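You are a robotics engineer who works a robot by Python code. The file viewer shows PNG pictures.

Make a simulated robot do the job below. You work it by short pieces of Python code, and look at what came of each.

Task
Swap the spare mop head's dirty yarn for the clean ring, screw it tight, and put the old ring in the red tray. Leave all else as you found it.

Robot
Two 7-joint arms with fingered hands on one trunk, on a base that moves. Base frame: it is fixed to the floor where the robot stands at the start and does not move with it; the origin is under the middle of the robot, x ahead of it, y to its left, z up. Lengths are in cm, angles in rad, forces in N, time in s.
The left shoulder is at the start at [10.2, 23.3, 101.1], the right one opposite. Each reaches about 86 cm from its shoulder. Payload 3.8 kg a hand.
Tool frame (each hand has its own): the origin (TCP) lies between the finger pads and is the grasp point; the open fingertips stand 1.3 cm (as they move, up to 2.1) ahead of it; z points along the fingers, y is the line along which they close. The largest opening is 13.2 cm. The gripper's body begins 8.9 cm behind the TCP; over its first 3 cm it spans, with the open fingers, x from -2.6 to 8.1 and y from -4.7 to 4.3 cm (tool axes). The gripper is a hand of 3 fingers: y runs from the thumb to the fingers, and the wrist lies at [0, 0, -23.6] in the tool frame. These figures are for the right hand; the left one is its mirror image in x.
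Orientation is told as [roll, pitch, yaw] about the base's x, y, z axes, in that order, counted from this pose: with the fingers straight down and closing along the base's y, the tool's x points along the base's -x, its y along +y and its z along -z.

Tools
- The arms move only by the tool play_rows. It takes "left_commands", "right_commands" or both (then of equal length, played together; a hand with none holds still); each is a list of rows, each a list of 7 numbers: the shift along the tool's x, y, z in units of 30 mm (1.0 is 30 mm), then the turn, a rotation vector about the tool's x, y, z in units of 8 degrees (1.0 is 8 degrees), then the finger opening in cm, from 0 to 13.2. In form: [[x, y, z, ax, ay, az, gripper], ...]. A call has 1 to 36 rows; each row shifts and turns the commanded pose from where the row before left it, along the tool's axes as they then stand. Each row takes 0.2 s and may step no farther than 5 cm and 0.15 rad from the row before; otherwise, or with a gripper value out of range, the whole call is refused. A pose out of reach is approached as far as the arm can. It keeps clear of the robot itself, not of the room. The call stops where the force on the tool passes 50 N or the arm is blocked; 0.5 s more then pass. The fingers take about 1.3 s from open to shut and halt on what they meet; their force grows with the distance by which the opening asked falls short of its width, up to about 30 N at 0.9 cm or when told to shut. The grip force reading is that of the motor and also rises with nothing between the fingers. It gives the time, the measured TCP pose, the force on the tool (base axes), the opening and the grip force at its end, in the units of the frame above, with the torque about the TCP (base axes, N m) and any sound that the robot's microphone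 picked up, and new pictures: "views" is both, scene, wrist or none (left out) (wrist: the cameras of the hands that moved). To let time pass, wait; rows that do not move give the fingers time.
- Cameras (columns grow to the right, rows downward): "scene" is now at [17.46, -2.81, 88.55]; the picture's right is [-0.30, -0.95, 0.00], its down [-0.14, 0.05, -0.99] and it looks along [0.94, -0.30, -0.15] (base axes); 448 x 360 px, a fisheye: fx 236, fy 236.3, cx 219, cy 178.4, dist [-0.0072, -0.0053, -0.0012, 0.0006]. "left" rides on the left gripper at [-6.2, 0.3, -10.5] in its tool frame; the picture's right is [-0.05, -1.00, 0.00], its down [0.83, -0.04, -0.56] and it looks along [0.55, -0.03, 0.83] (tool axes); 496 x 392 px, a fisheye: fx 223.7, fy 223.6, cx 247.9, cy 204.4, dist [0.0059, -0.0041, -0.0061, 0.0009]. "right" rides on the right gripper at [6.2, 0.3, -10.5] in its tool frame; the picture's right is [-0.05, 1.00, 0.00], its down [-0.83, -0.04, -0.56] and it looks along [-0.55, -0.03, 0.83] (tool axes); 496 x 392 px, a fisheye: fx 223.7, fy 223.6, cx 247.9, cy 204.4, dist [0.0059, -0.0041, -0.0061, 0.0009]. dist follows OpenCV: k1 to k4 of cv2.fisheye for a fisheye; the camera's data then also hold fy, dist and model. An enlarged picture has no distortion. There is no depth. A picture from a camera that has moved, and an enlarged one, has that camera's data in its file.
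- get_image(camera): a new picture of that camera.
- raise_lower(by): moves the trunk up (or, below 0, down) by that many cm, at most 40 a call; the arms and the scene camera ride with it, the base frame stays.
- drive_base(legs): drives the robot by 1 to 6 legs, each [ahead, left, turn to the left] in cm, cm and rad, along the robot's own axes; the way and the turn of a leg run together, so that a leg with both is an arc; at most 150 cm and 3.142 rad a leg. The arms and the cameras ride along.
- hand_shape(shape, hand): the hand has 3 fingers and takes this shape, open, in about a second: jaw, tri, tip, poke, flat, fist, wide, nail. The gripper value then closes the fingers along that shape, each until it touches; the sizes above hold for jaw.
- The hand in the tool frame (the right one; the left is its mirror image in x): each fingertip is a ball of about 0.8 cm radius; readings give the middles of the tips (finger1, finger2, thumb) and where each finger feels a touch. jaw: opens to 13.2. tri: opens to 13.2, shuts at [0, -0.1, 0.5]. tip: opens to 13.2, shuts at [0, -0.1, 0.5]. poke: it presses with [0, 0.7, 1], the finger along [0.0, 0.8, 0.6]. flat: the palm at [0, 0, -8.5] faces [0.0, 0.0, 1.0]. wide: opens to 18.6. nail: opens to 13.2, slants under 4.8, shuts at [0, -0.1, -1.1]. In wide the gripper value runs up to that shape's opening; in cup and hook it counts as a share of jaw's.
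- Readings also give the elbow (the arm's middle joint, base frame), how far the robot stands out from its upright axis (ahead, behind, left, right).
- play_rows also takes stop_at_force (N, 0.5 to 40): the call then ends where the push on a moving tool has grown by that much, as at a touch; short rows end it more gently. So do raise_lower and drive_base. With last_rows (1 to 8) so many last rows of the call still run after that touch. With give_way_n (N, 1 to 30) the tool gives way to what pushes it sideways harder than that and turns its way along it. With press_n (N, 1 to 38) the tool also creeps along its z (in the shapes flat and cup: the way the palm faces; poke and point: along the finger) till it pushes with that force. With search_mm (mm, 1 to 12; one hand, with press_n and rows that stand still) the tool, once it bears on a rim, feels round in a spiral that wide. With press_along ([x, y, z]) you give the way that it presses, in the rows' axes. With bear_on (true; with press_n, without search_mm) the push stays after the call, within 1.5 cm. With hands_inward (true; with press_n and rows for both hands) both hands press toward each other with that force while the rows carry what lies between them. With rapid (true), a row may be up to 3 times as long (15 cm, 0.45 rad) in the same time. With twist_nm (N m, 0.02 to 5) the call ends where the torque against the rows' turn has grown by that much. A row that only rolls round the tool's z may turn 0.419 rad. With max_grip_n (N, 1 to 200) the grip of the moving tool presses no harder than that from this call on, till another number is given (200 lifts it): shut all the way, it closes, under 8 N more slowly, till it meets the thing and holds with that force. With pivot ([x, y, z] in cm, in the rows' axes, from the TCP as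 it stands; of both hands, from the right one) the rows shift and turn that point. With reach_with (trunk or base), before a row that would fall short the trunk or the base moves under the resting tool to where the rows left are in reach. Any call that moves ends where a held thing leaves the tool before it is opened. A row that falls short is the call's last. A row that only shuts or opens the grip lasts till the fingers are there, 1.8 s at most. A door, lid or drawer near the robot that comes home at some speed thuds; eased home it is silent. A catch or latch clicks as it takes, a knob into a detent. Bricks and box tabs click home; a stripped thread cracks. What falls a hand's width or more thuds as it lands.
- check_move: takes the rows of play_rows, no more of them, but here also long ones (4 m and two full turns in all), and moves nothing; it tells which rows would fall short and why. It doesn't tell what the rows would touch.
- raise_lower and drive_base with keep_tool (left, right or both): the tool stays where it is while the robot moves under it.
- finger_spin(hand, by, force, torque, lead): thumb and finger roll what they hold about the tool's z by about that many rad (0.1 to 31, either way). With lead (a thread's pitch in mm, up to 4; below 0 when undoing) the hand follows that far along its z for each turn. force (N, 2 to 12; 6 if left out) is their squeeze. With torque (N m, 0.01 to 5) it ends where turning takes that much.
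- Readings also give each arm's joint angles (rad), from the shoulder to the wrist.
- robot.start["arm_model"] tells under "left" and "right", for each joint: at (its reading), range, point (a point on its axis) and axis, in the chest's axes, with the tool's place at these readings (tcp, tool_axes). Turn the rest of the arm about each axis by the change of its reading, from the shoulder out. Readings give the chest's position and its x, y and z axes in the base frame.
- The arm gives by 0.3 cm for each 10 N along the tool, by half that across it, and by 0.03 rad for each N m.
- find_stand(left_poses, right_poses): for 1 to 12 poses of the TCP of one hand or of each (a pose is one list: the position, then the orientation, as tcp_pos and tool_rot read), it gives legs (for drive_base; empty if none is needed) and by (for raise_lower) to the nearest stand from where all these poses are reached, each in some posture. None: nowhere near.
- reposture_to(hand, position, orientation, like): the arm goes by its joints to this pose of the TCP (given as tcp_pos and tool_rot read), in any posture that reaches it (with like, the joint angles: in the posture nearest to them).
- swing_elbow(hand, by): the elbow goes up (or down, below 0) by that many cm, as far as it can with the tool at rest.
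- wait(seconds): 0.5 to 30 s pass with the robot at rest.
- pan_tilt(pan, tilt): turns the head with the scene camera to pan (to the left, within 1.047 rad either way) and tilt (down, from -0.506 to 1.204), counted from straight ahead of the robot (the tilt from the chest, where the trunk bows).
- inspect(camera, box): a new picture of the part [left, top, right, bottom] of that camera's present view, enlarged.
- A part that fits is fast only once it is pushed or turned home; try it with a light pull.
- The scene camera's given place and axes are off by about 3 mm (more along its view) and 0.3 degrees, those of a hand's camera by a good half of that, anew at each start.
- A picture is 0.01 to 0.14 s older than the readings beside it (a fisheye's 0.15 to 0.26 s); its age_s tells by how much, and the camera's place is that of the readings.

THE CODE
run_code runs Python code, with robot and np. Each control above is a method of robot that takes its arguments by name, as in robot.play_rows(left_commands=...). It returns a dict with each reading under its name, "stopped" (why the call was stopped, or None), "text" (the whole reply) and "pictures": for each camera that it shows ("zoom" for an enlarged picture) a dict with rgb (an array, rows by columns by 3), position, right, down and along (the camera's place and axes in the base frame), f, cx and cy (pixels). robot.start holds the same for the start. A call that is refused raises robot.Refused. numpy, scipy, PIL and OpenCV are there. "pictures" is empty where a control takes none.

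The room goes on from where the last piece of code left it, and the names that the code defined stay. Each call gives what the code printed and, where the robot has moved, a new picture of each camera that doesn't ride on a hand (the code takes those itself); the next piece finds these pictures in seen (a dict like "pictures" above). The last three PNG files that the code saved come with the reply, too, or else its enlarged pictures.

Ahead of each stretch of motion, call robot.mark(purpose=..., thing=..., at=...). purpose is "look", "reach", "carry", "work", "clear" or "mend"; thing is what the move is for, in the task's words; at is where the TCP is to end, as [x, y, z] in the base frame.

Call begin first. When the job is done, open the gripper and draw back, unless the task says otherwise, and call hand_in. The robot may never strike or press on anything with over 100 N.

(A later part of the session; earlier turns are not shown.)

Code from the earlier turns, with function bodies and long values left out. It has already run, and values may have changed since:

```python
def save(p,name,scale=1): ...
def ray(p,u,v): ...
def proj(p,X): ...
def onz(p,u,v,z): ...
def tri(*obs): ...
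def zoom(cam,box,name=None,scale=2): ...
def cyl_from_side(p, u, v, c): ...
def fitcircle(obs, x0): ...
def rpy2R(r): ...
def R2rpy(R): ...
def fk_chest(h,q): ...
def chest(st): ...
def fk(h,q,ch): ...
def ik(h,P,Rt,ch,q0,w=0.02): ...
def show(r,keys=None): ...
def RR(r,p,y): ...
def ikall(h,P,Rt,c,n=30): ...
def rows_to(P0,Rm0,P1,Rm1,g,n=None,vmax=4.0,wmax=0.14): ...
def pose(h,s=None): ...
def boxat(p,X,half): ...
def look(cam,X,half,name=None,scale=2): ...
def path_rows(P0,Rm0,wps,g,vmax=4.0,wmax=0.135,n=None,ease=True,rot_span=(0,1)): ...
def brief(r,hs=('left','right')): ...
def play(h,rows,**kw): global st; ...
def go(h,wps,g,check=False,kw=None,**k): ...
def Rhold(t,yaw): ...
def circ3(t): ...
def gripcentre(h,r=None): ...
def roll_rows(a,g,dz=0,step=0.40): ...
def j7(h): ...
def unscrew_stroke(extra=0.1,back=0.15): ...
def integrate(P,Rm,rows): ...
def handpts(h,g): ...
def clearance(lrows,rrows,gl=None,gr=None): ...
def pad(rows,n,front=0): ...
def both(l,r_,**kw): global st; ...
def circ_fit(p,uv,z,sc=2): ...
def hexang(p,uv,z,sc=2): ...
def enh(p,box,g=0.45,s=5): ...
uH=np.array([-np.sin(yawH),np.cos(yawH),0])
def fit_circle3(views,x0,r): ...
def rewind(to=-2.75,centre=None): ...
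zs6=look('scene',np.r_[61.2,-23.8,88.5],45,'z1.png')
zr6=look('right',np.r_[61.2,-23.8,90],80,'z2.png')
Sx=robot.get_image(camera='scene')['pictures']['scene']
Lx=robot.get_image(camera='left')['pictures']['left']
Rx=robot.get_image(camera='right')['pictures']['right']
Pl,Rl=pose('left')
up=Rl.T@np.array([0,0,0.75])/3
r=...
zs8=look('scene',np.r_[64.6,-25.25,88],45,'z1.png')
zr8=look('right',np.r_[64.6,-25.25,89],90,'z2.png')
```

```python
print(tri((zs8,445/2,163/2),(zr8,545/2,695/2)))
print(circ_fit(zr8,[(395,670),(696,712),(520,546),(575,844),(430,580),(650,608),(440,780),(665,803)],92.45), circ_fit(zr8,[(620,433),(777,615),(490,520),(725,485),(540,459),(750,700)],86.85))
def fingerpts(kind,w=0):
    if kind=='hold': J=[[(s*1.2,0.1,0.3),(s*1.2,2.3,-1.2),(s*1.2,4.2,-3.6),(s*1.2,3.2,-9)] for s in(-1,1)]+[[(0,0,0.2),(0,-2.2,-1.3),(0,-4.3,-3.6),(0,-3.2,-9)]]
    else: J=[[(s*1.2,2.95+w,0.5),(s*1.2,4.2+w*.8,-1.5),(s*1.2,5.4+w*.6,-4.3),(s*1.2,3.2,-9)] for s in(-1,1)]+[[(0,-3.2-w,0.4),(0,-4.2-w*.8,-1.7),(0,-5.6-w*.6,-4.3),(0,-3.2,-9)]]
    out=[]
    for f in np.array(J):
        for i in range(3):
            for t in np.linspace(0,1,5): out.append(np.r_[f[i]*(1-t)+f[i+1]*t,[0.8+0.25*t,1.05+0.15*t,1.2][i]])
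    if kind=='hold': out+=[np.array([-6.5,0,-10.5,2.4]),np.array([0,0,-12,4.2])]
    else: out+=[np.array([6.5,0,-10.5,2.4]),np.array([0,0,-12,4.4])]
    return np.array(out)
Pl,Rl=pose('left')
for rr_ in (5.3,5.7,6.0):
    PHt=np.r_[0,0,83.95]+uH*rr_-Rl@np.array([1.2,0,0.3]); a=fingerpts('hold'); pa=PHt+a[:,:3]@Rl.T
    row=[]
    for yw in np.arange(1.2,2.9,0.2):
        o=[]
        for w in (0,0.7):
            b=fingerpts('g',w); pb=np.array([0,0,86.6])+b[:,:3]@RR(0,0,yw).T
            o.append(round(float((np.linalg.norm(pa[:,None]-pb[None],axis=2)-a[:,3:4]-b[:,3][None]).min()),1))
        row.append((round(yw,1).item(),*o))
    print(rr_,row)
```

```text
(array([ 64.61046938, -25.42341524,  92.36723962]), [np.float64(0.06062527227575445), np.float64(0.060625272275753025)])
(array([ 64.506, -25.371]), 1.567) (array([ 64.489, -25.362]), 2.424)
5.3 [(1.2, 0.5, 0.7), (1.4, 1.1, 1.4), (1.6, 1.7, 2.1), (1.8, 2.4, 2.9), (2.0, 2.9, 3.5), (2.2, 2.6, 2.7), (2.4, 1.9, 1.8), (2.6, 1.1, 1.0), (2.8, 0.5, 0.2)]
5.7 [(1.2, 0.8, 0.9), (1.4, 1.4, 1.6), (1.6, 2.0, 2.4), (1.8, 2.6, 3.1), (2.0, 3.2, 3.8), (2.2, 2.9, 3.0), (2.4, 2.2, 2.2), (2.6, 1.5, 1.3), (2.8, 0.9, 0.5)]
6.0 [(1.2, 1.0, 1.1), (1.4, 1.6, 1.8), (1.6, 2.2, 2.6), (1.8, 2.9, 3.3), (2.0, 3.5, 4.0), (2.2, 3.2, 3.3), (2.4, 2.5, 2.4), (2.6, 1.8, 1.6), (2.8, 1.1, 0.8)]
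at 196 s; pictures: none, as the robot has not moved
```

```python
C2=np.array([64.52,-25.37]); RT=RR(0,0,2.35)
Pl,Rl=pose('left'); Pr,Rr=pose('right')
rr=path_rows(Pr,Rr,[(np.r_[C2*0.85+Pr[:2]*0.15,90.0],RR(0,0,2.2)),(np.r_[C2,88.3],RT),(np.r_[C2,86.5],RT)],7.2,vmax=1.5,n=8)
ll=path_rows(Pl,Rl,[(Pl+[0,0,2.1],Rl)],0,n=8)
r=both(ll,rr); brief(r)
r=play('right',[[0,0,0,0,0,0,0]],max_grip_n=22); brief(r,('right',)); print(gripcentre('right'))
look('scene',np.r_[C2,87],45,'z1.png');
```

```text
t 201.2 stopped None
  left_tcp_pos: [59.33, -18.89, 86.8]
  left_tool_rot: [-0.003, -1.078, -1.238]
  left_force: [-0.7, -0.3, 1.0]
  left_moment: [-0.03, 0.0, 0.0]
  left_opening: 0.0
  left_grasp_force: 20.3
  left_fingertips: [[-1.17, 0.06, 0.31], [1.16, 0.0, 0.36], [-0.01, 0.07, 0.16]]
  left_joint angles: [1.349, 0.833, -1.236, 1.995, -2.379, 0.463, -1.107]
  left_elbow: [46.13, 29.71, 101.31]
  right_tcp_pos: [64.47, -25.35, 86.58]
  right_tool_rot: [0.003, -0.008, 2.35]
  right_force: [0.5, -0.3, -1.0]
  right_moment: [-0.02, 0.02, 0.0]
  right_opening: 7.15
  right_grasp_force: 0.0
  right_fingertips: [[1.2, 4.4, 0.51], [-1.21, 4.39, 0.47], [-0.03, -4.51, 0.44]]
  right_joint angles: [1.522, 0.96, -1.018, 1.7, -1.698, 1.655, 0.264]
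  right_elbow: [46.78, -49.32, 108.09]
  left joints allow a turn about the tool's z of: [2.443, -5.061]
  right joints allow a turn about the tool's z of: [2.793, -3.142]
t 203.3 stopped None
  right_tcp_pos: [64.41, -25.35, 86.4]
  right_tool_rot: [0.005, -0.008, 2.35]
  right_force: [-0.1, -0.3, 0.9]
  right_mean force: [0.13, 0.05, -0.09]
  right_moment: [-0.01, 0.03, 0.02]
  right_opening: 4.03
  right_grasp_force: 22.1
  right_fingertips: [[1.21, 2.7, 0.54], [-1.24, 2.6, 0.48], [0.02, -2.93, 0.4]]
  right_touch: [[0.88, 2.18, 0.54], [-0.94, 2.1, 0.53], [0.08, -2.42, 0.33]]
  right_joint angles: [1.522, 0.96, -1.019, 1.698, -1.7, 1.653, 0.262]
  right_elbow: [46.78, -49.32, 108.09]
  right joints allow a turn about the tool's z of: [2.793, -3.142]
(array([ 0.0933568 , -0.00474149]), np.float64(2.9261781510895917), array([ 64.47897421, -25.41308675,  86.39922945]))
at 204 s; pictures: scene, z1.png
```

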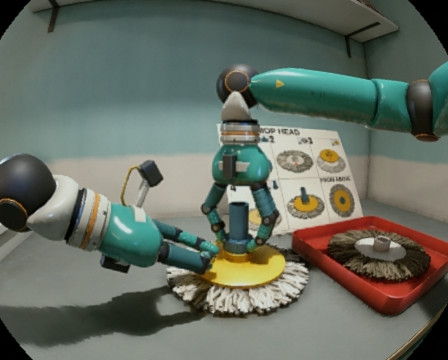

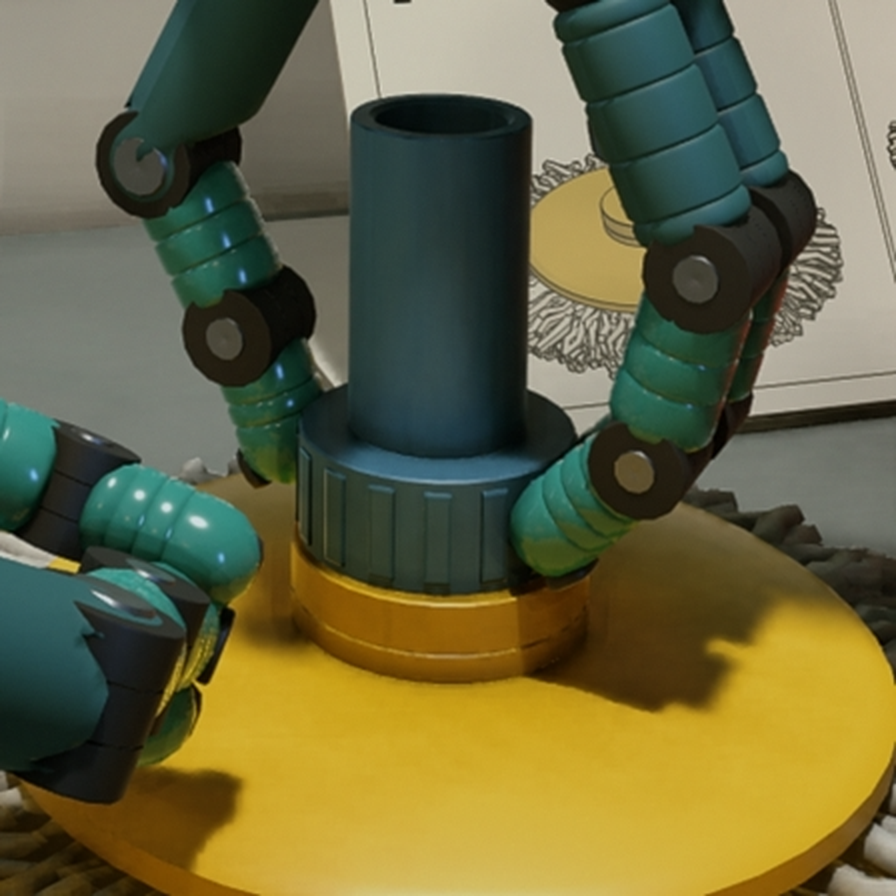

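```python
Pl,Rl=pose('left'); Pr,Rr=pose('right')
tip=Pl+Rl@np.array([1.2,0,0.3]); C=(tip-uH*5.15)[:2]; print(tip,C)
d=np.r_[C-gripcentre('right')[2][:2],0]
robot.mark(purpose='mend',thing='spare mop head (back to its place)',at=list(Pr+d))
r=go('right',[(Pr+d*0.1+[0,0,0.6],Rr),(Pr+d*0.9+[0,0,0.6],Rr),(Pr+d+[0,0,0.4],Rr)],0,vmax=1.0,n=7); brief(r,('right',))
look('scene',np.r_[C,84],80,'z2.png')
r=play('right',[[0,0,0.15/3,0,0,0,0]]*6,stop_at_force=4); brief(r,('right',))
robot.mark(purpose='work',thing='spare mop head (hold it down)',at=list(Pl-[0,0,1.6]))
r=play('left',[[0,0,0,0,0,0,0]]*5,press_n=24,press_along=[float(x) for x in Rl.T@np.array([0,0,-1.])],bear_on=True); brief(r)
zA=look('scene',np.r_[C,84],75,'z1.png')
```

```text
[ 59.23003027 -18.61353441  85.60085717] [ 60.89885187 -23.48565248]
t 205.4 stopped None
  right_tcp_pos: [60.9, -23.41, 86.71]
  right_tool_rot: [0.003, -0.008, 2.35]
  right_force: [-0.2, -0.2, -2.1]
  right_moment: [-0.01, -0.03, 0.02]
  right_opening: 4.01
  right_grasp_force: 22.3
  right_fingertips: [[1.21, 2.7, 0.54], [-1.24, 2.6, 0.48], [0.02, -2.93, 0.4]]
  right_touch: [[0.87, 2.2, 0.49], [-0.99, 2.12, 0.54], [0.06, -2.34, 0.39]]
  right_joint angles: [1.511, 0.962, -1.014, 1.841, -1.693, 1.67, 0.398]
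  right_elbow: [46.92, -49.61, 107.97]
  right joints allow a turn about the tool's z of: [2.618, -3.316]
t 207.7 stopped stopped in row 6 (right hand): the force on the tool changed by as much as was asked; the commanded pose now lies on the row's line, as far along as the tool got
  right_tcp_pos: [60.92, -23.54, 86.43]
  right_tool_rot: [0.003, -0.008, 2.35]
  right_force: [-1.1, -0.6, -1.7]
  right_moment: [-0.04, -0.03, 0.01]
  right_opening: 4.01
  right_grasp_force: 21.8
  right_fingertips: [[1.21, 2.7, 0.54], [-1.24, 2.6, 0.48], [0.02, -2.93, 0.4]]
  right_touch: [[0.94, 2.14, 0.45], [-1.0, 2.09, 0.45], [0.16, -2.44, 0.4]]
  right_joint angles: [1.504, 0.963, -1.018, 1.843, -1.698, 1.665, 0.398]
  right_elbow: [46.92, -49.94, 107.65]
  right joints allow a turn about the tool's z of: [2.618, -3.316]
  stopped in row 6 (right hand): the force on the tool changed by as much as was asked; the commanded pose now lies on the row's line, as far along as the tool got
t 209.2 stopped None
  left_tcp_pos: [59.36, -19.06, 84.94]
  left_tool_rot: [0.001, -1.096, -1.241]
  left_force: [-1.2, 8.7, 26.3]
  left_mean force: [-0.5, 1.29, 9.21]
  left_still pressing with: 24
  left_moment: [-0.7, 0.07, 0.03]
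  left_opening: 0.0
  left_grasp_force: 19.9
  left_fingertips: [[-1.24, -0.56, 0.12], [1.23, -0.45, 0.11], [-0.01, 0.6, -0.17]]
  left_joint angles: [1.307, 0.813, -1.241, 1.96, -2.41, 0.421, -1.131]
  left_elbow: [45.39, 29.83, 99.65]
  right_tcp_pos: [60.8, -23.67, 86.72]
  right_tool_rot: [0.004, -0.004, 2.348]
  right_force: [0.7, -5.5, 6.8]
  right_mean force: [0.12, -1.61, 2.19]
  right_moment: [-0.04, -0.03, 0.03]
  right_opening: 3.52
  right_grasp_force: 22.4
  right_fingertips: [[1.18, 2.66, 0.63], [-1.24, 2.6, 0.48], [0.08, -2.36, 0.23]]
  right_joint angles: [1.508, 0.965, -1.016, 1.84, -1.695, 1.67, 0.396]
  right_elbow: [46.97, -49.97, 107.54]
  left joints allow a turn about the tool's z of: [2.443, -4.887]
at 209 s; pictures: scene, z2.png, z1.png
```

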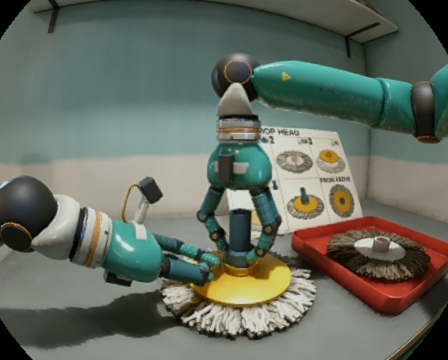

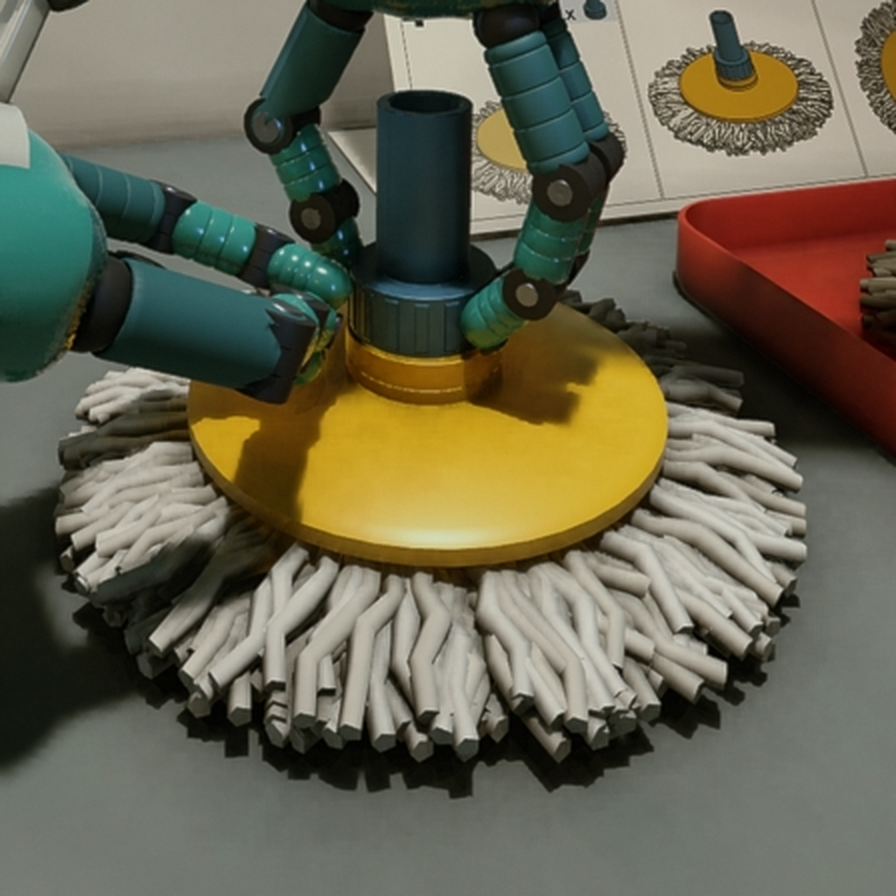

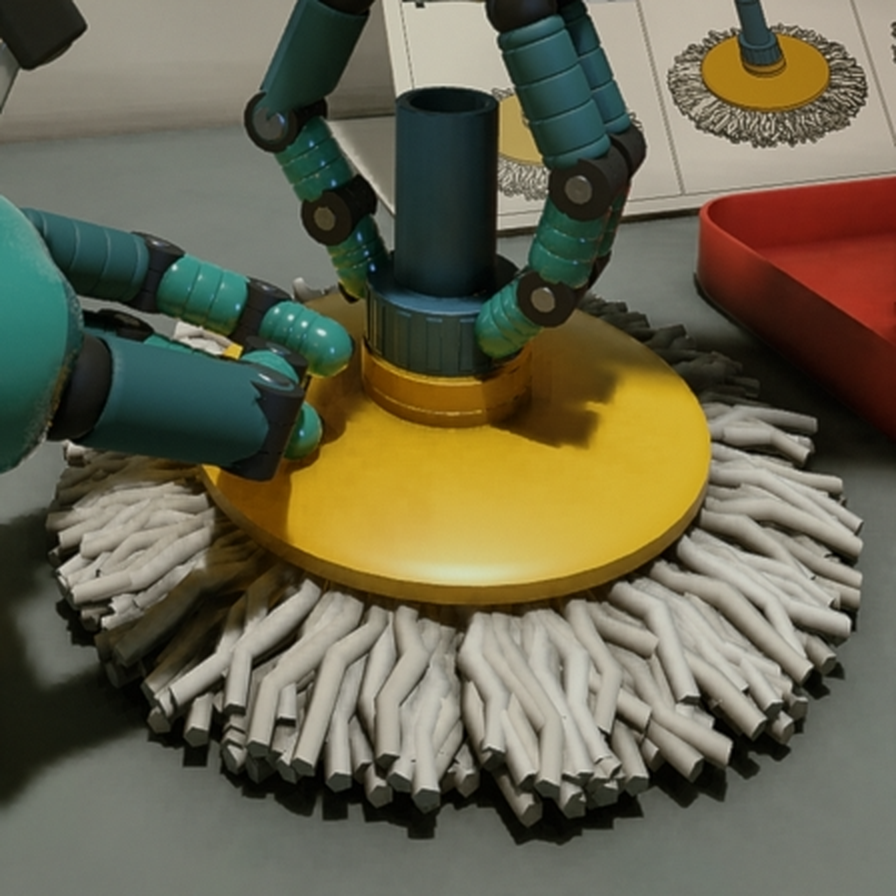

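```python
zB=look('scene',np.r_[C,84],75)
save({'rgb':np.hstack([zA['rgb'],zB['rgb']])},'z1.png',2)
zr9=look('right',np.r_[C,87],90,'z2.png')
```

```text
at 214 s; pictures: z1.png, z2.png
```

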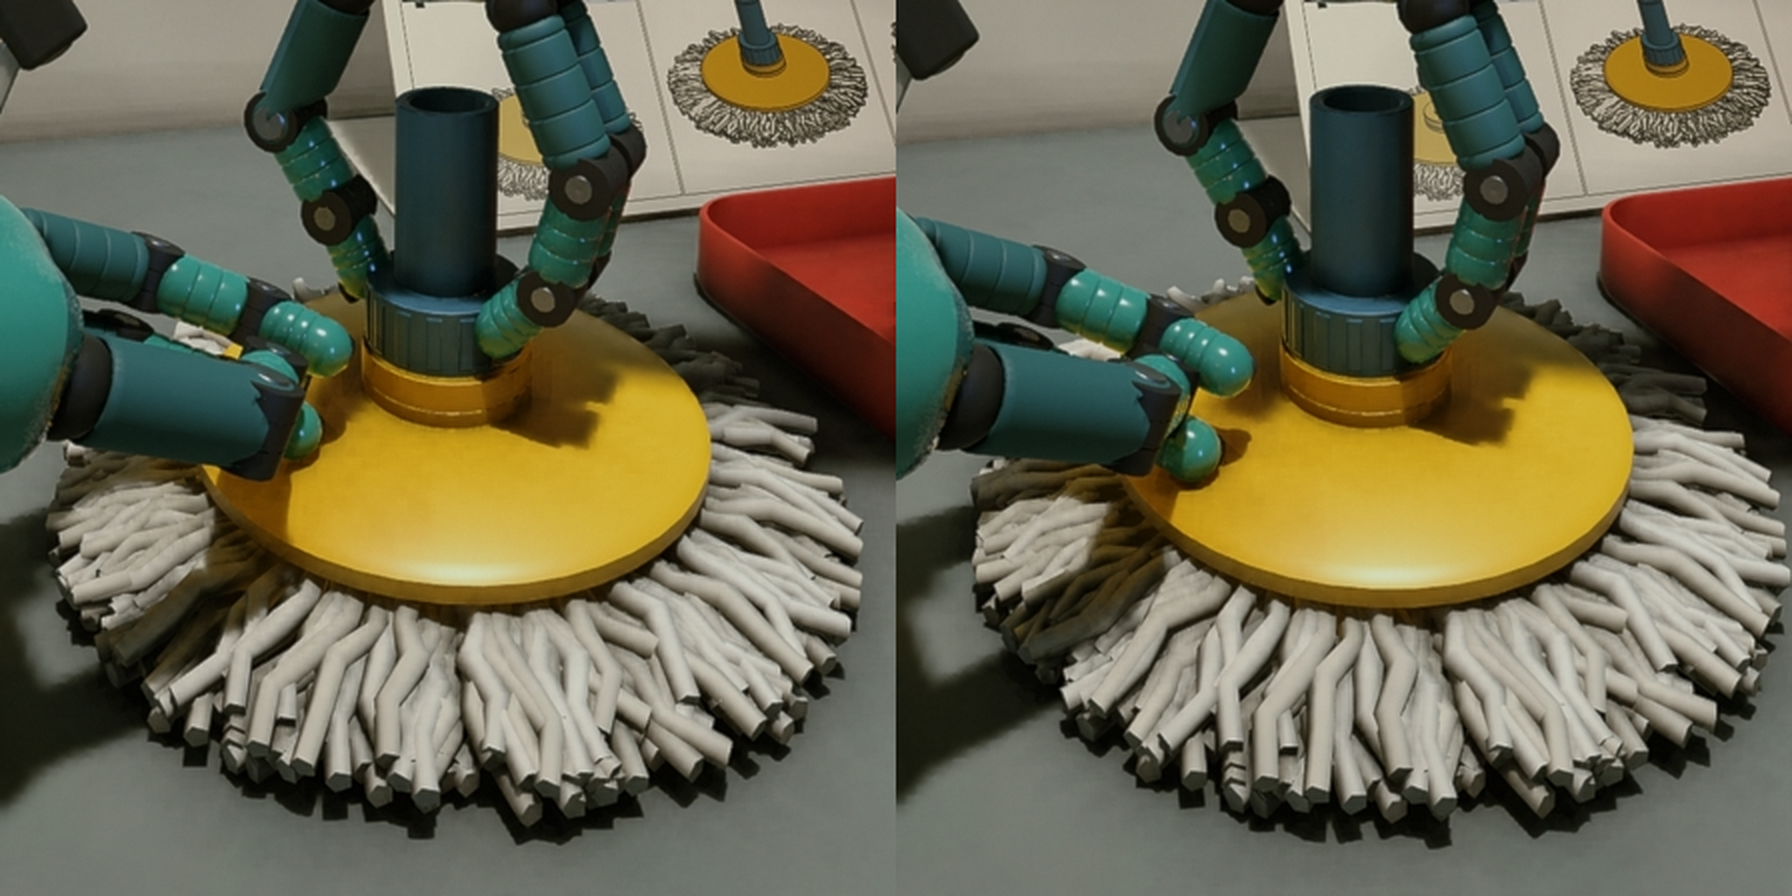

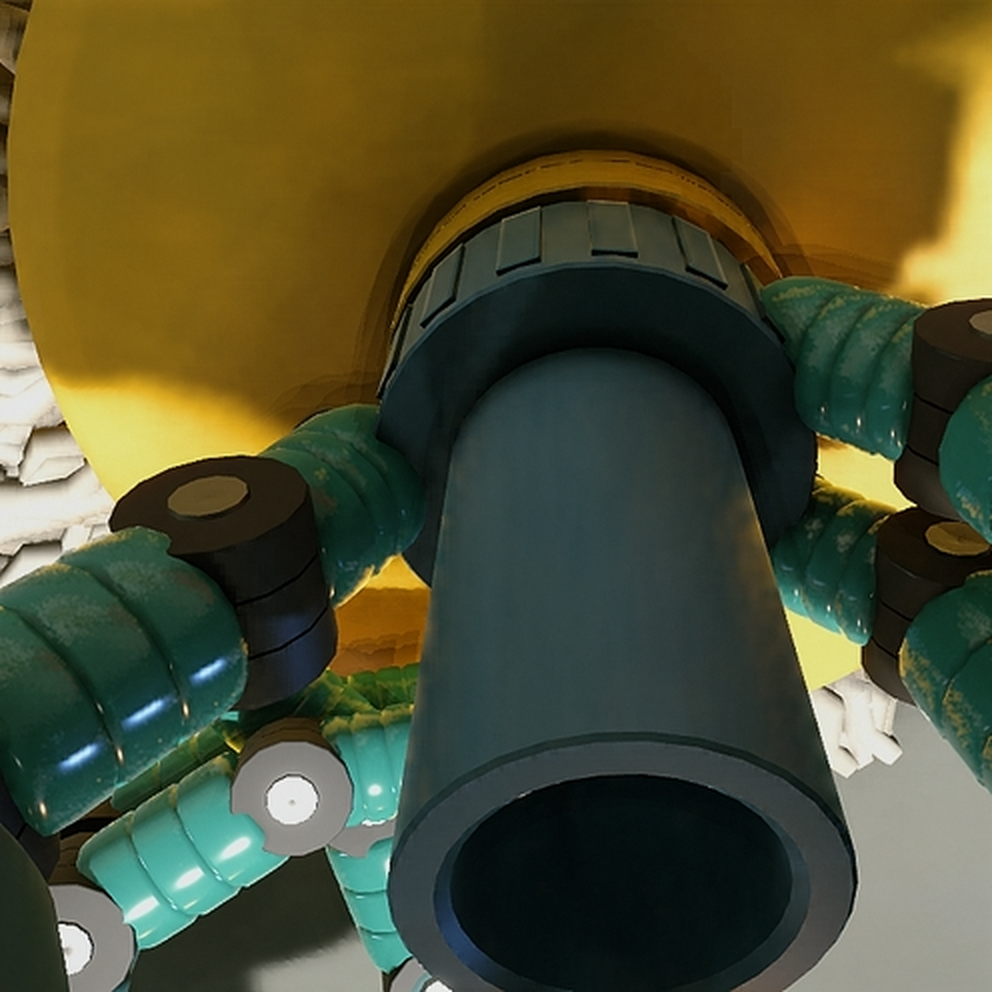

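```python
robot.mark(purpose='mend',thing='spare mop head (ease the load)',at=[60.8,-23.7,86.7])
Pl,Rl=pose('left'); up=Rl.T@np.array([0,0,0.9])/3
r=both([[float(up[0]),float(up[1]),float(up[2]),0,0,0,0]]*2+[[0,0,0,0,0,0,0]],[[0,0,0,0,0,0,7.4]]*3); brief(r)
zs9=look('scene',np.r_[C,88],45,'z1.png'); zr9=look('right',np.r_[C,87],100,'z2.png')
```

```text
t 216.8 stopped None
  left_tcp_pos: [59.52, -19.01, 85.32]
  left_tool_rot: [-0.002, -1.082, -1.24]
  left_force: [-0.7, 0.4, 4.2]
  left_moment: [-0.06, 0.0, 0.01]
  left_opening: 0.0
  left_grasp_force: 20.2
  left_fingertips: [[-1.15, 0.07, 0.37], [1.22, 0.09, 0.34], [-0.02, -0.18, 0.32]]
  left_joint angles: [1.318, 0.817, -1.237, 1.969, -2.393, 0.443, -1.131]
  left_elbow: [45.49, 29.72, 100.03]
  right_tcp_pos: [60.91, -23.89, 86.65]
  right_tool_rot: [-0.003, -0.004, 2.349]
  right_force: [-0.6, 0.7, 0.3]
  right_moment: [0.01, -0.01, -0.01]
  right_opening: 7.4
  right_grasp_force: 0.0
  right_fingertips: [[1.19, 4.55, 0.54], [-1.2, 4.59, 0.56], [-0.04, -4.6, 0.35]]
  right_joint angles: [1.501, 0.976, -1.014, 1.854, -1.702, 1.662, 0.396]
  right_elbow: [46.7, -50.27, 108.08]
  left joints allow a turn about the tool's z of: [2.443, -4.887]
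  right joints allow a turn about the tool's z of: [2.618, -3.316]
at 218 s; pictures: scene, z1.png, z2.png
```

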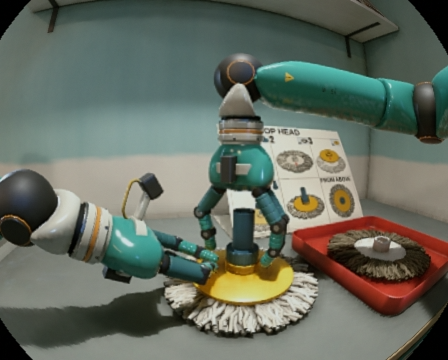

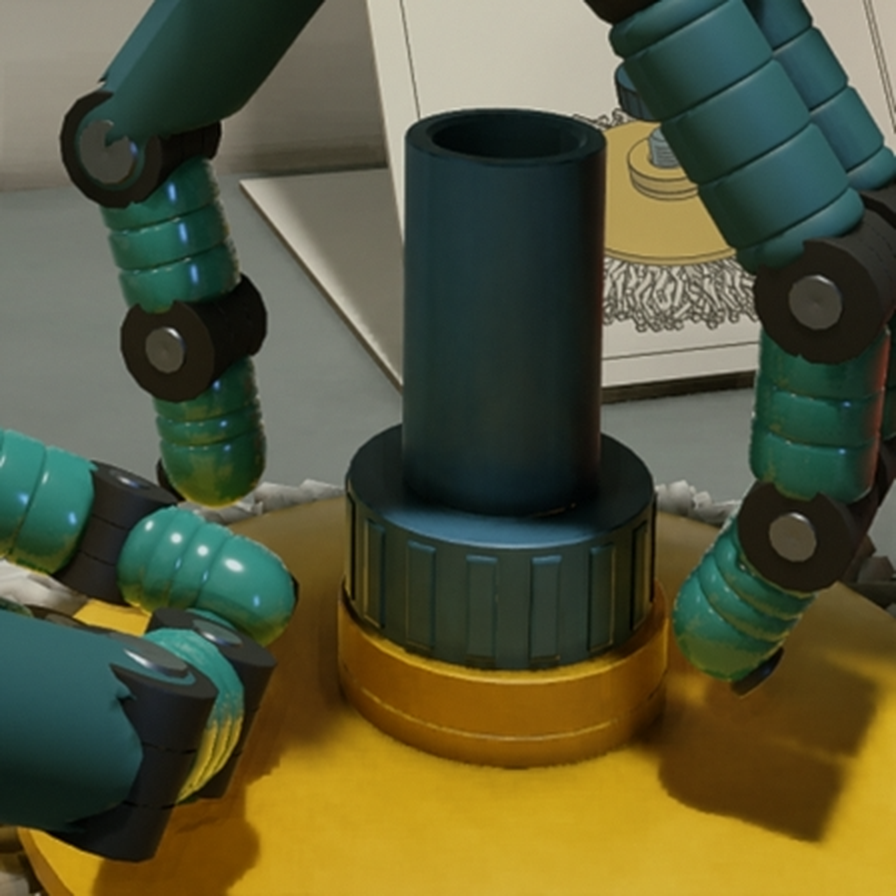

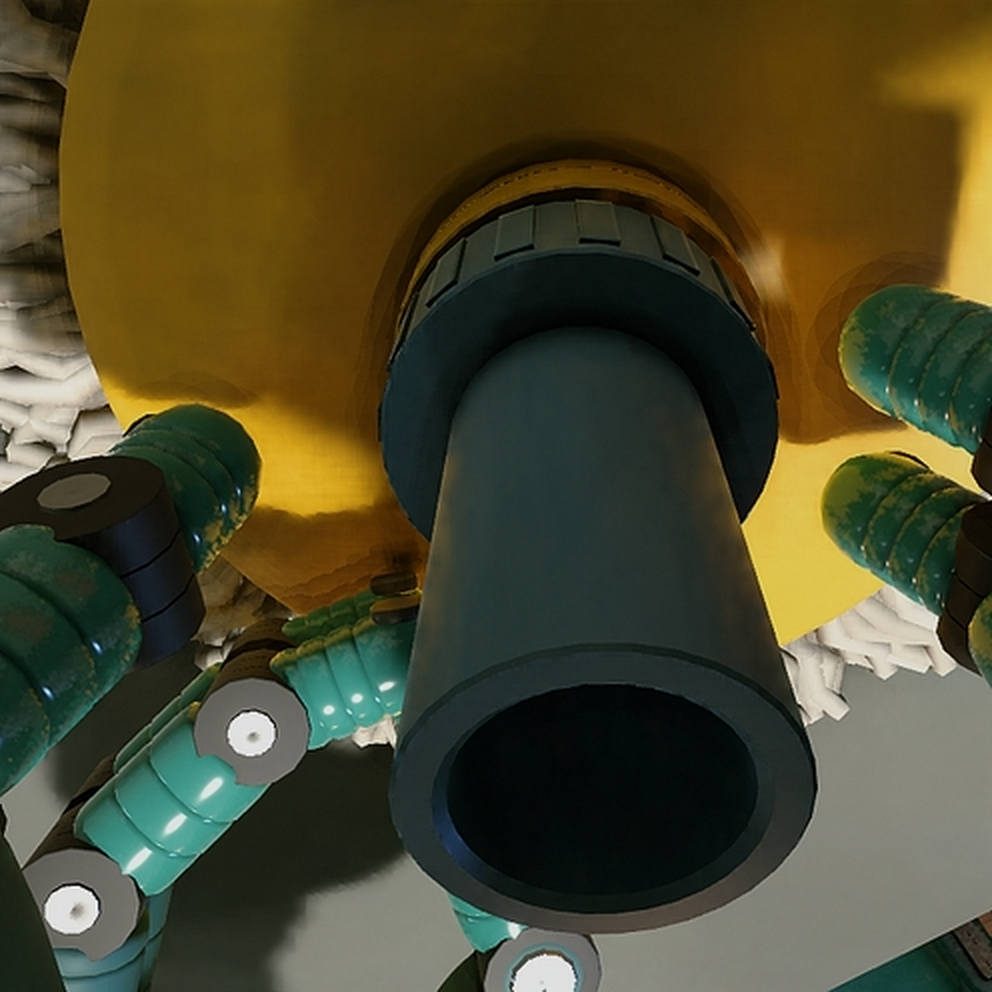

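```python
T9=tri((zs9,506/2,137/2),(zr9,603/2,788/2)); print(T9)
f=circ_fit(zr9,[(384,430),(778,420),(580,247),(440,305),(720,295),(430,535),(745,517)],86.85); print(f)
C=f[0]
Pl,Rl=pose('left'); tip=Pl+Rl@np.array([1.2,0,0.3]); print(tip,np.linalg.norm(tip[:2]-C))
tgt=np.r_[C,0]+uH*4.9; d=tgt-tip; d[2]=0
robot.mark(purpose='work',thing='spare mop head (hold it down)',at=list(Pl+d))
r=go('left',[(Pl+[0,0,0.7],Rl),(Pl+d+[0,0,0.8],Rl)],0,n=3,ease=False)
r=play('left',[[0,0,0,0,0,0,0]]*6,press_n=17,press_along=[float(x) for x in Rl.T@np.array([0,0,-1.])],bear_on=True); brief(r,('left',))
zr10=look('right',np.r_[C,87],100,'z2.png'); zA=look('scene',np.r_[C,84],75,'z1.png')
```

```text
(array([ 60.81379803, -24.60179144,  92.34702395]), [np.float64(0.06612655726760411), np.float64(0.06612655726761144)])
(array([ 60.791, -24.696]), 2.412)
[ 59.42244604 -18.72777703  84.11965279] 6.123122186394986
t 220.5 stopped None
  left_tcp_pos: [59.25, -20.45, 85.18]
  left_tool_rot: [0.003, -1.096, -1.244]
  left_force: [-1.1, 3.1, 20.5]
  left_mean force: [0.14, 1.02, 11.68]
  left_still pressing with: 17
  left_moment: [-0.54, -0.12, -0.05]
  left_opening: 0.0
  left_grasp_force: 19.1
  left_fingertips: [[-1.15, 0.07, 0.37], [1.21, -0.02, 0.41], [-0.02, -0.18, 0.32]]
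  left_joint angles: [1.3, 0.768, -1.222, 1.948, -2.426, 0.459, -1.127]
  left_elbow: [45.91, 28.25, 98.99]
  left joints allow a turn about the tool's z of: [2.443, -4.538]
at 221 s; pictures: scene, z2.png, z1.png
```

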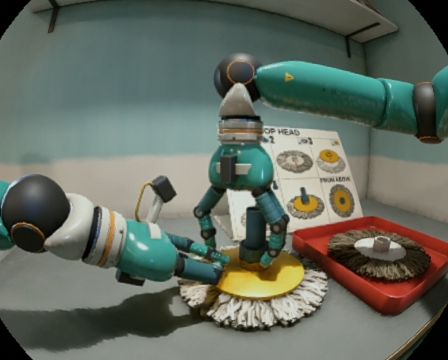

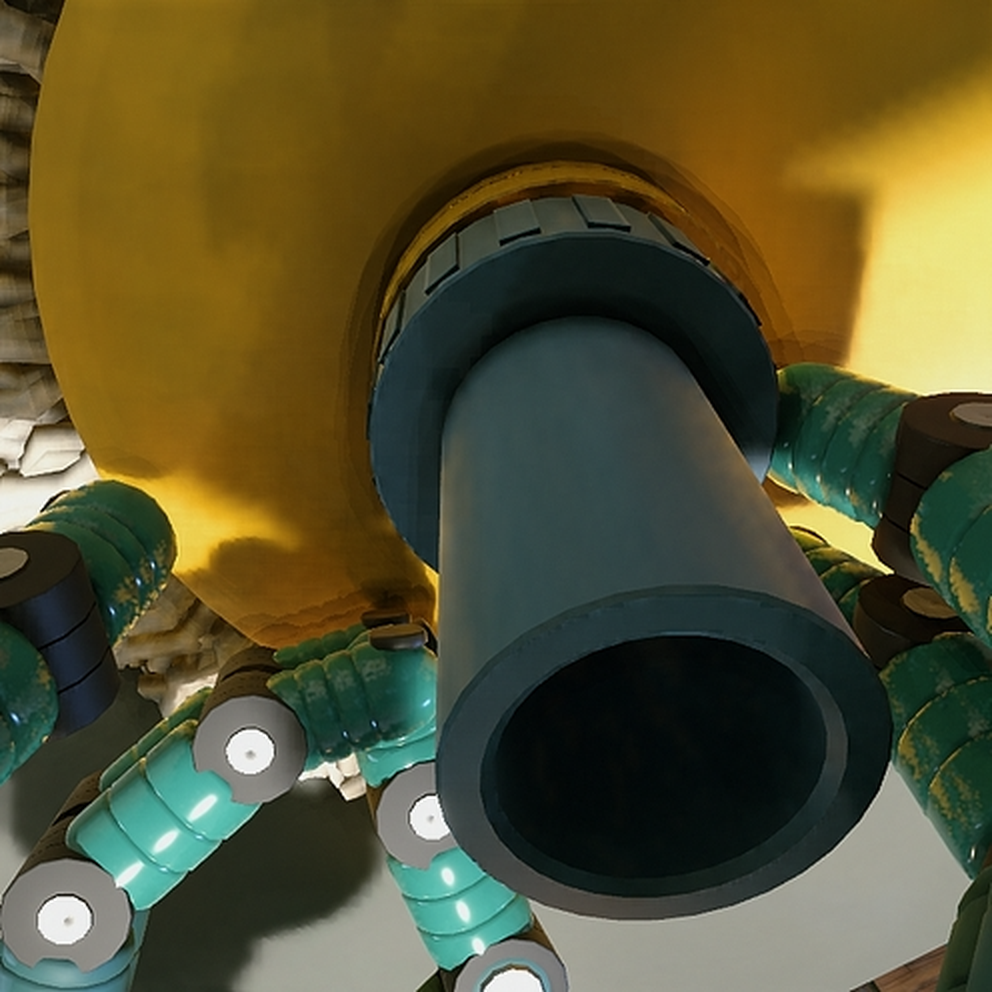

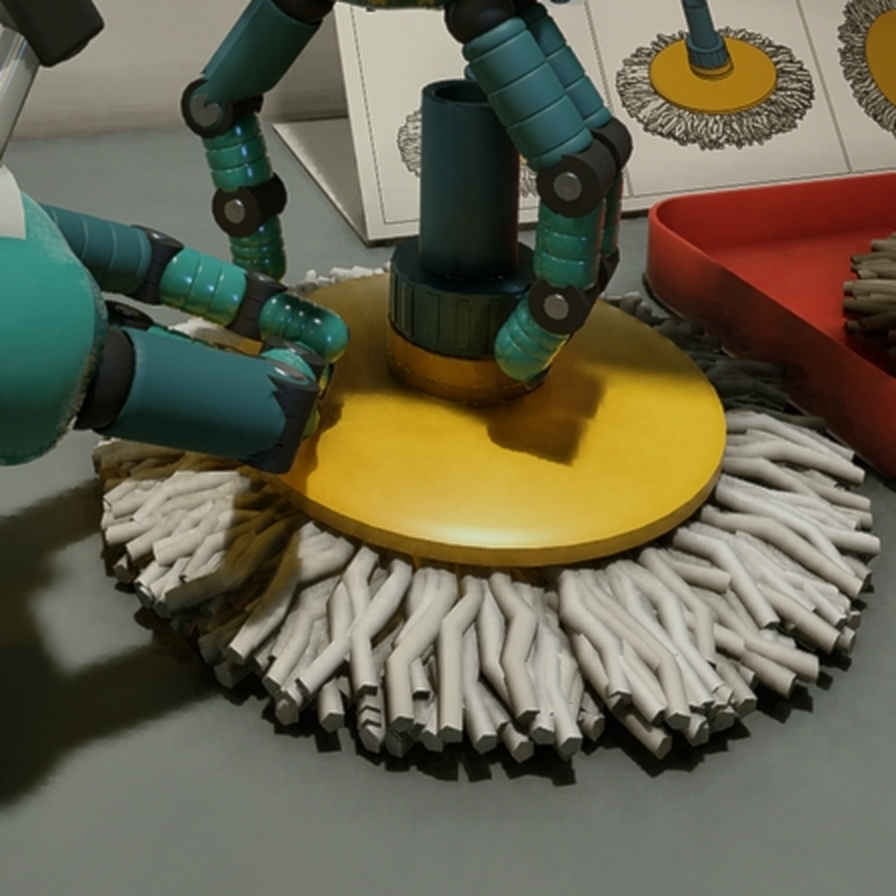

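```python
robot.mark(purpose='mend',thing='spare mop head (ease the load)',at=[59,-19.5,88])
Pl,Rl=pose('left'); up=Rl.T@(np.array([0,0,1.2])+uH*0.3)/3
r=play('left',[[float(up[0]),float(up[1]),float(up[2]),0,0,0,0]]*3); brief(r)
zs11=look('scene',np.r_[C,84],95,'z1.png'); zr11=look('right',np.r_[C,87],130,'z2.png')
```

```text
t 222.5 stopped None
  left_tcp_pos: [59.02, -19.45, 87.65]
  left_tool_rot: [0.0, -1.082, -1.24]
  left_force: [-0.4, 0.2, 0.0]
  left_moment: [-0.03, -0.04, -0.01]
  left_opening: 0.0
  left_grasp_force: 20.2
  left_fingertips: [[-1.19, 0.01, 0.32], [1.16, 0.02, 0.29], [0.0, 0.11, 0.09]]
  left_joint angles: [1.339, 0.817, -1.199, 2.016, -2.374, 0.508, -1.115]
  left_elbow: [45.85, 29.28, 100.52]
  right_tcp_pos: [60.75, -23.89, 86.64]
  right_tool_rot: [-0.003, -0.002, 2.348]
  right_force: [0.0, -0.9, -0.3]
  right_moment: [0.0, -0.02, 0.0]
  right_opening: 7.4
  right_grasp_force: 0.1
  right_fingertips: [[1.2, 4.54, 0.49], [-1.2, 4.59, 0.56], [-0.04, -4.6, 0.35]]
  right_joint angles: [1.503, 0.976, -1.012, 1.855, -1.7, 1.663, 0.398]
  right_elbow: [46.7, -50.27, 108.08]
  left joints allow a turn about the tool's z of: [2.618, -4.712]
at 223 s; pictures: scene, z1.png, z2.png
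```

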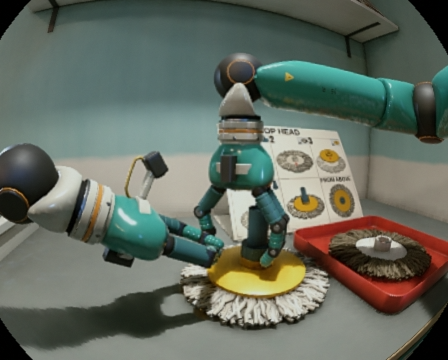

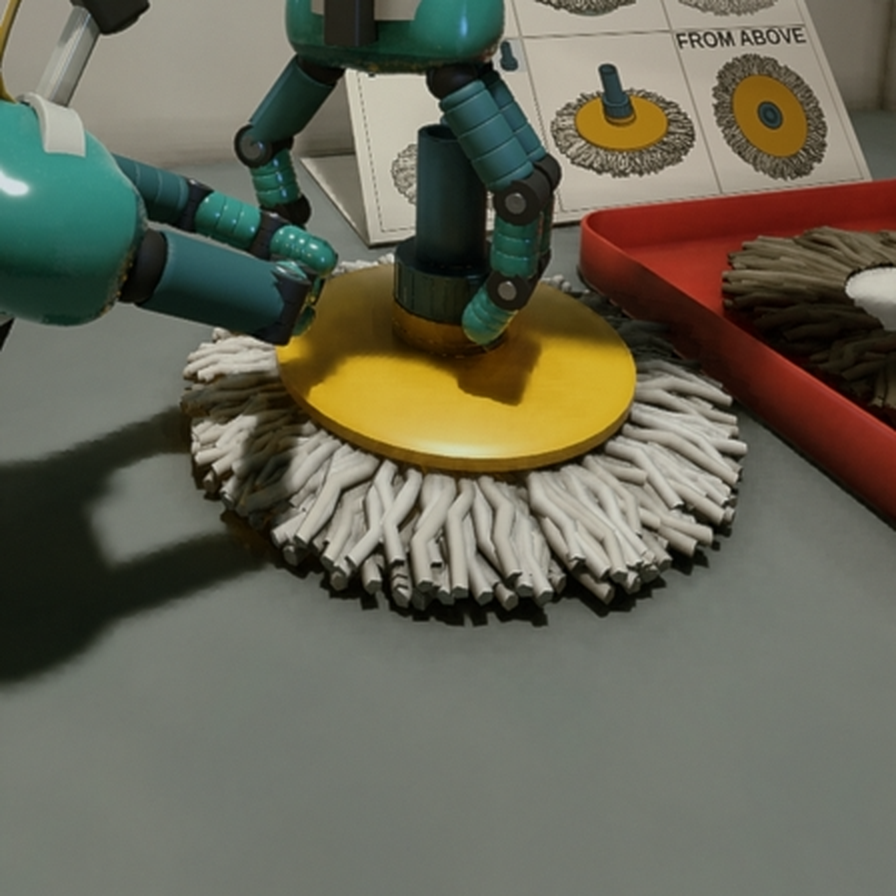

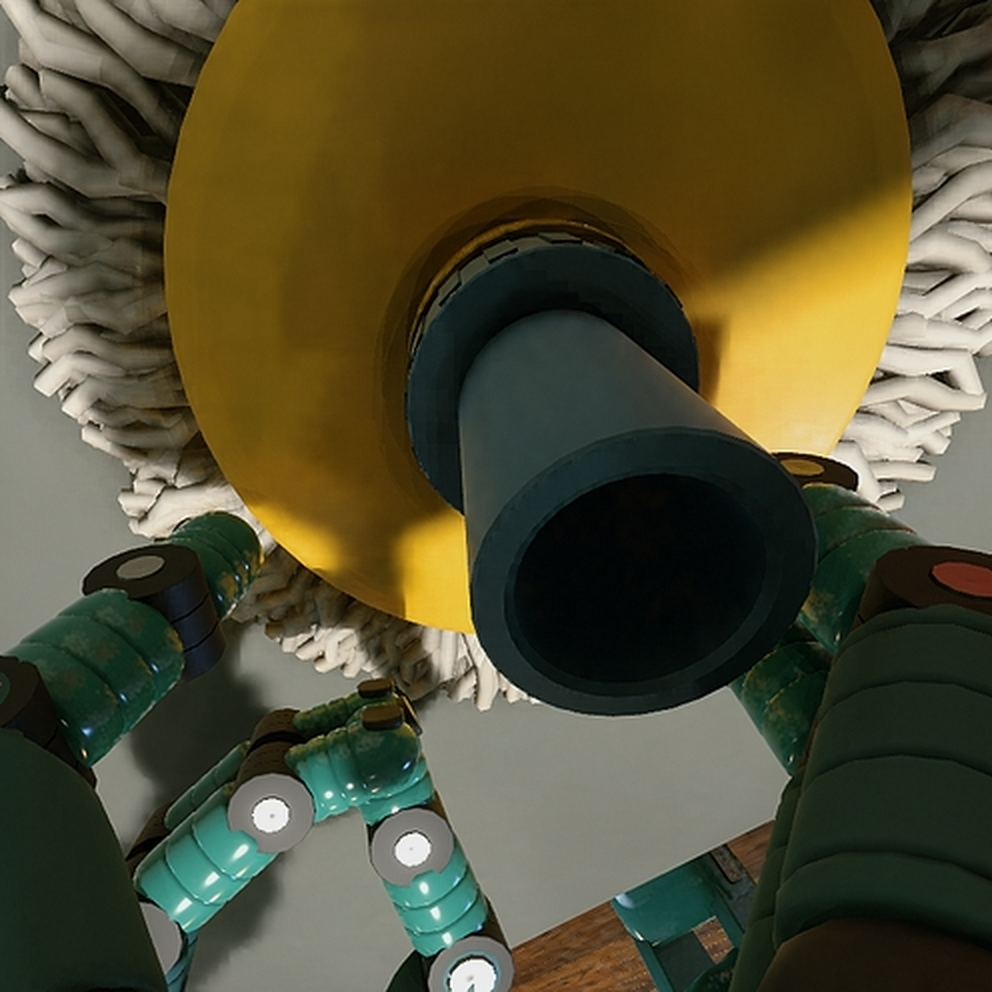

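```python
f1=circ_fit(zr11,[(410,410),(697,370),(560,245),(450,298),(660,283),(430,480)],86.8); f2=circ_fit(zr11,[(470,590),(818,550),(665,427),(615,715),(520,475),(775,462),(770,655),(510,672)],92.35); print(f1,f2)
C2=(f1[0]+f2[0])/2
Pl,Rl=pose('left'); Pr,Rr=pose('right')
robot.mark(purpose='mend',thing='screw socket (regrip at the collar)',at=[C2[0],C2[1],86.45])
mid=Pr+Rr@np.array([1.2,0.9,0])
rr=path_rows(Pr,Rr,[(mid,Rr),(np.r_[C2,86.45],Rr)],7.4,vmax=1.2,n=6)
ll=path_rows(Pl,Rl,[(Pl+uH*6+[0,0,0.5],Rl)],0,n=6)
r=both(ll,rr); brief(r,('right',))
r=play('right',[[0,0,0,0,0,0,0]],max_grip_n=20); brief(r,('right',)); print(gripcentre('right'))
look('scene',np.r_[C2,87],45,'z1.png');
```

```text
(array([ 61.419, -27.374]), 2.416) (array([ 61.35, -27.37]), 1.609)
t 226.0 stopped None
  right_tcp_pos: [61.53, -27.43, 86.68]
  right_tool_rot: [-0.002, -0.004, 2.349]
  right_force: [0.4, 0.0, 0.5]
  right_moment: [0.01, 0.01, 0.02]
  right_opening: 7.37
  right_grasp_force: 0.1
  right_fingertips: [[1.16, 4.54, 0.5], [-1.2, 4.59, 0.56], [-0.04, -4.6, 0.35]]
  right_joint angles: [1.468, 1.058, -0.993, 1.852, -1.686, 1.644, 0.312]
  right_elbow: [45.41, -52.43, 108.37]
  right joints allow a turn about the tool's z of: [2.793, -3.316]
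t 227.9 stopped None
  right_tcp_pos: [61.53, -27.45, 86.68]
  right_tool_rot: [-0.002, -0.004, 2.349]
  right_force: [0.4, -1.2, 0.8]
  right_mean force: [-0.06, -0.07, -0.04]
  right_moment: [-0.01, 0.0, 0.0]
  right_opening: 4.12
  right_grasp_force: 19.8
  right_fingertips: [[1.23, 2.47, 0.62], [-1.18, 2.76, 0.53], [0.05, -3.23, 0.32]]
  right_touch: [[0.81, 1.98, 0.61], [-0.89, 2.19, 0.53], [0.09, -2.37, 0.38]]
  right_joint angles: [1.468, 1.058, -0.993, 1.85, -1.686, 1.644, 0.312]
  right_elbow: [45.31, -52.41, 108.47]
  right joints allow a turn about the tool's z of: [2.793, -3.316]
(array([-0.31168689, -0.18298412]), np.float64(3.06840727183577), array([ 61.44151478, -27.09957217,  86.68161271]))
at 228 s; pictures: scene, z1.png
```

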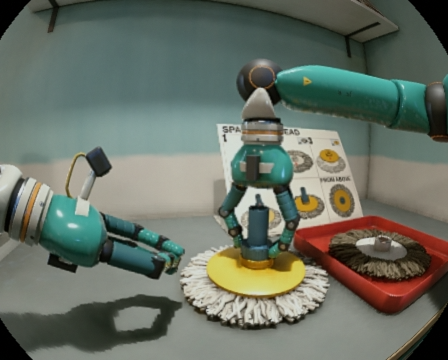

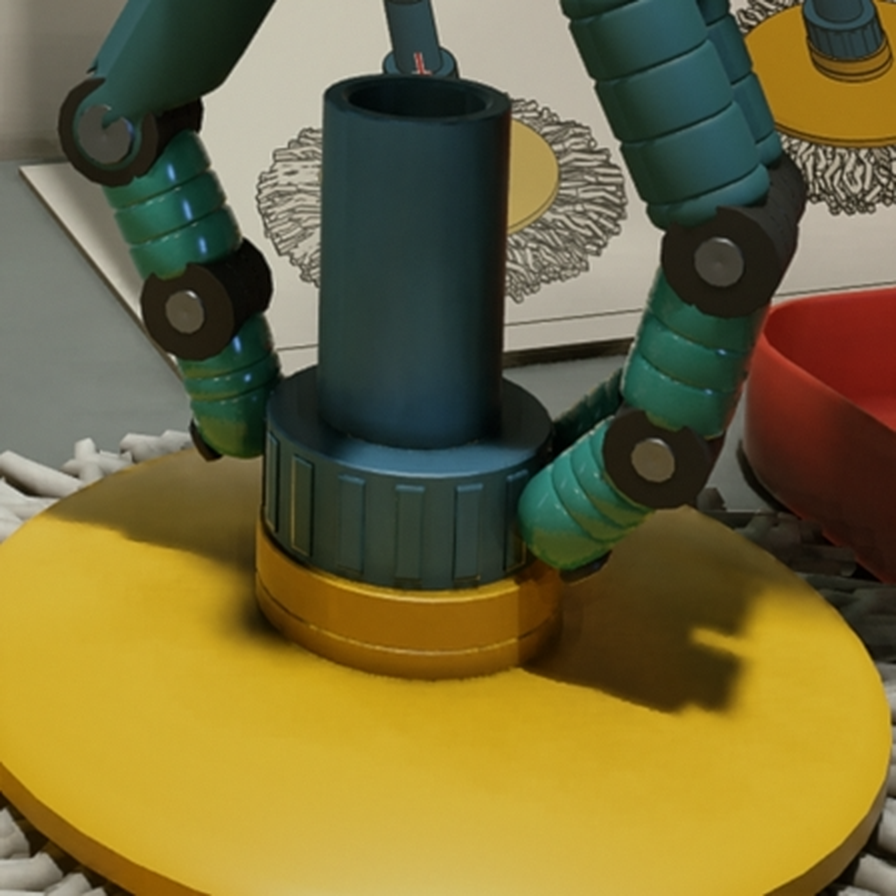

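```python
Pr,Rr=pose('right'); C=np.array([60.3,-22.7])
d=np.r_[C-gripcentre('right')[2][:2],0]
robot.mark(purpose='mend',thing='spare mop head (back to its place)',at=list(Pr+d))
r=go('right',[(Pr+d*0.12+[0,0,0.5],Rr),(Pr+d*0.88+[0,0,0.6],Rr),(Pr+d+[0,0,0.2],Rr)],0,vmax=1.0,n=6); brief(r,('right',))
robot.mark(purpose='work',thing='screw socket (tighten)',at=list(Pr+d))
r=play('right',[[0,0,0,0,0,0,0]]*4,press_n=12); brief(r,('right',)); print(gripcentre('right'))
zA=look('scene',np.r_[C,84],75,'z1.png')
```

```text
t 229.9 stopped None
  right_tcp_pos: [60.44, -23.02, 86.65]
  right_tool_rot: [-0.002, -0.004, 2.349]
  right_force: [-0.1, -0.2, -2.8]
  right_moment: [0.0, -0.03, 0.02]
  right_opening: 3.91
  right_grasp_force: 19.6
  right_fingertips: [[1.27, 2.42, 0.52], [-1.16, 2.47, 0.43], [0.02, -2.95, 0.37]]
  right_touch: [[0.88, 1.93, 0.43], [-0.89, 2.13, 0.49], [-0.01, -2.47, 0.46]]
  right_joint angles: [1.506, 0.958, -1.014, 1.868, -1.703, 1.67, 0.426]
  right_elbow: [47.18, -49.59, 107.66]
  right joints allow a turn about the tool's z of: [2.618, -3.316]
t 231.3 stopped None
  right_tcp_pos: [60.41, -23.05, 86.48]
  right_tool_rot: [-0.003, -0.002, 2.349]
  right_force: [-1.0, -2.1, 7.8]
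  right_mean force: [-0.88, -1.36, 7.63]
  right_moment: [-0.05, 0.04, 0.05]
  right_opening: 3.91
  right_grasp_force: 20.5
  right_fingertips: [[1.27, 2.42, 0.52], [-1.16, 2.47, 0.43], [0.02, -2.95, 0.37]]
  right_touch: [[0.85, 1.9, 0.46], [-0.83, 2.29, 0.51], [-0.03, -2.46, 0.39]]
  right_joint angles: [1.503, 0.956, -1.016, 1.862, -1.709, 1.667, 0.422]
  right_elbow: [46.88, -49.84, 107.22]
  right joints allow a turn about the tool's z of: [2.618, -3.316]
(array([ 0.00231688, -0.11539965]), np.float64(2.8346555097557786), array([ 60.49381139, -22.97064018,  86.48034156]))
at 232 s; pictures: scene, z1.png
```

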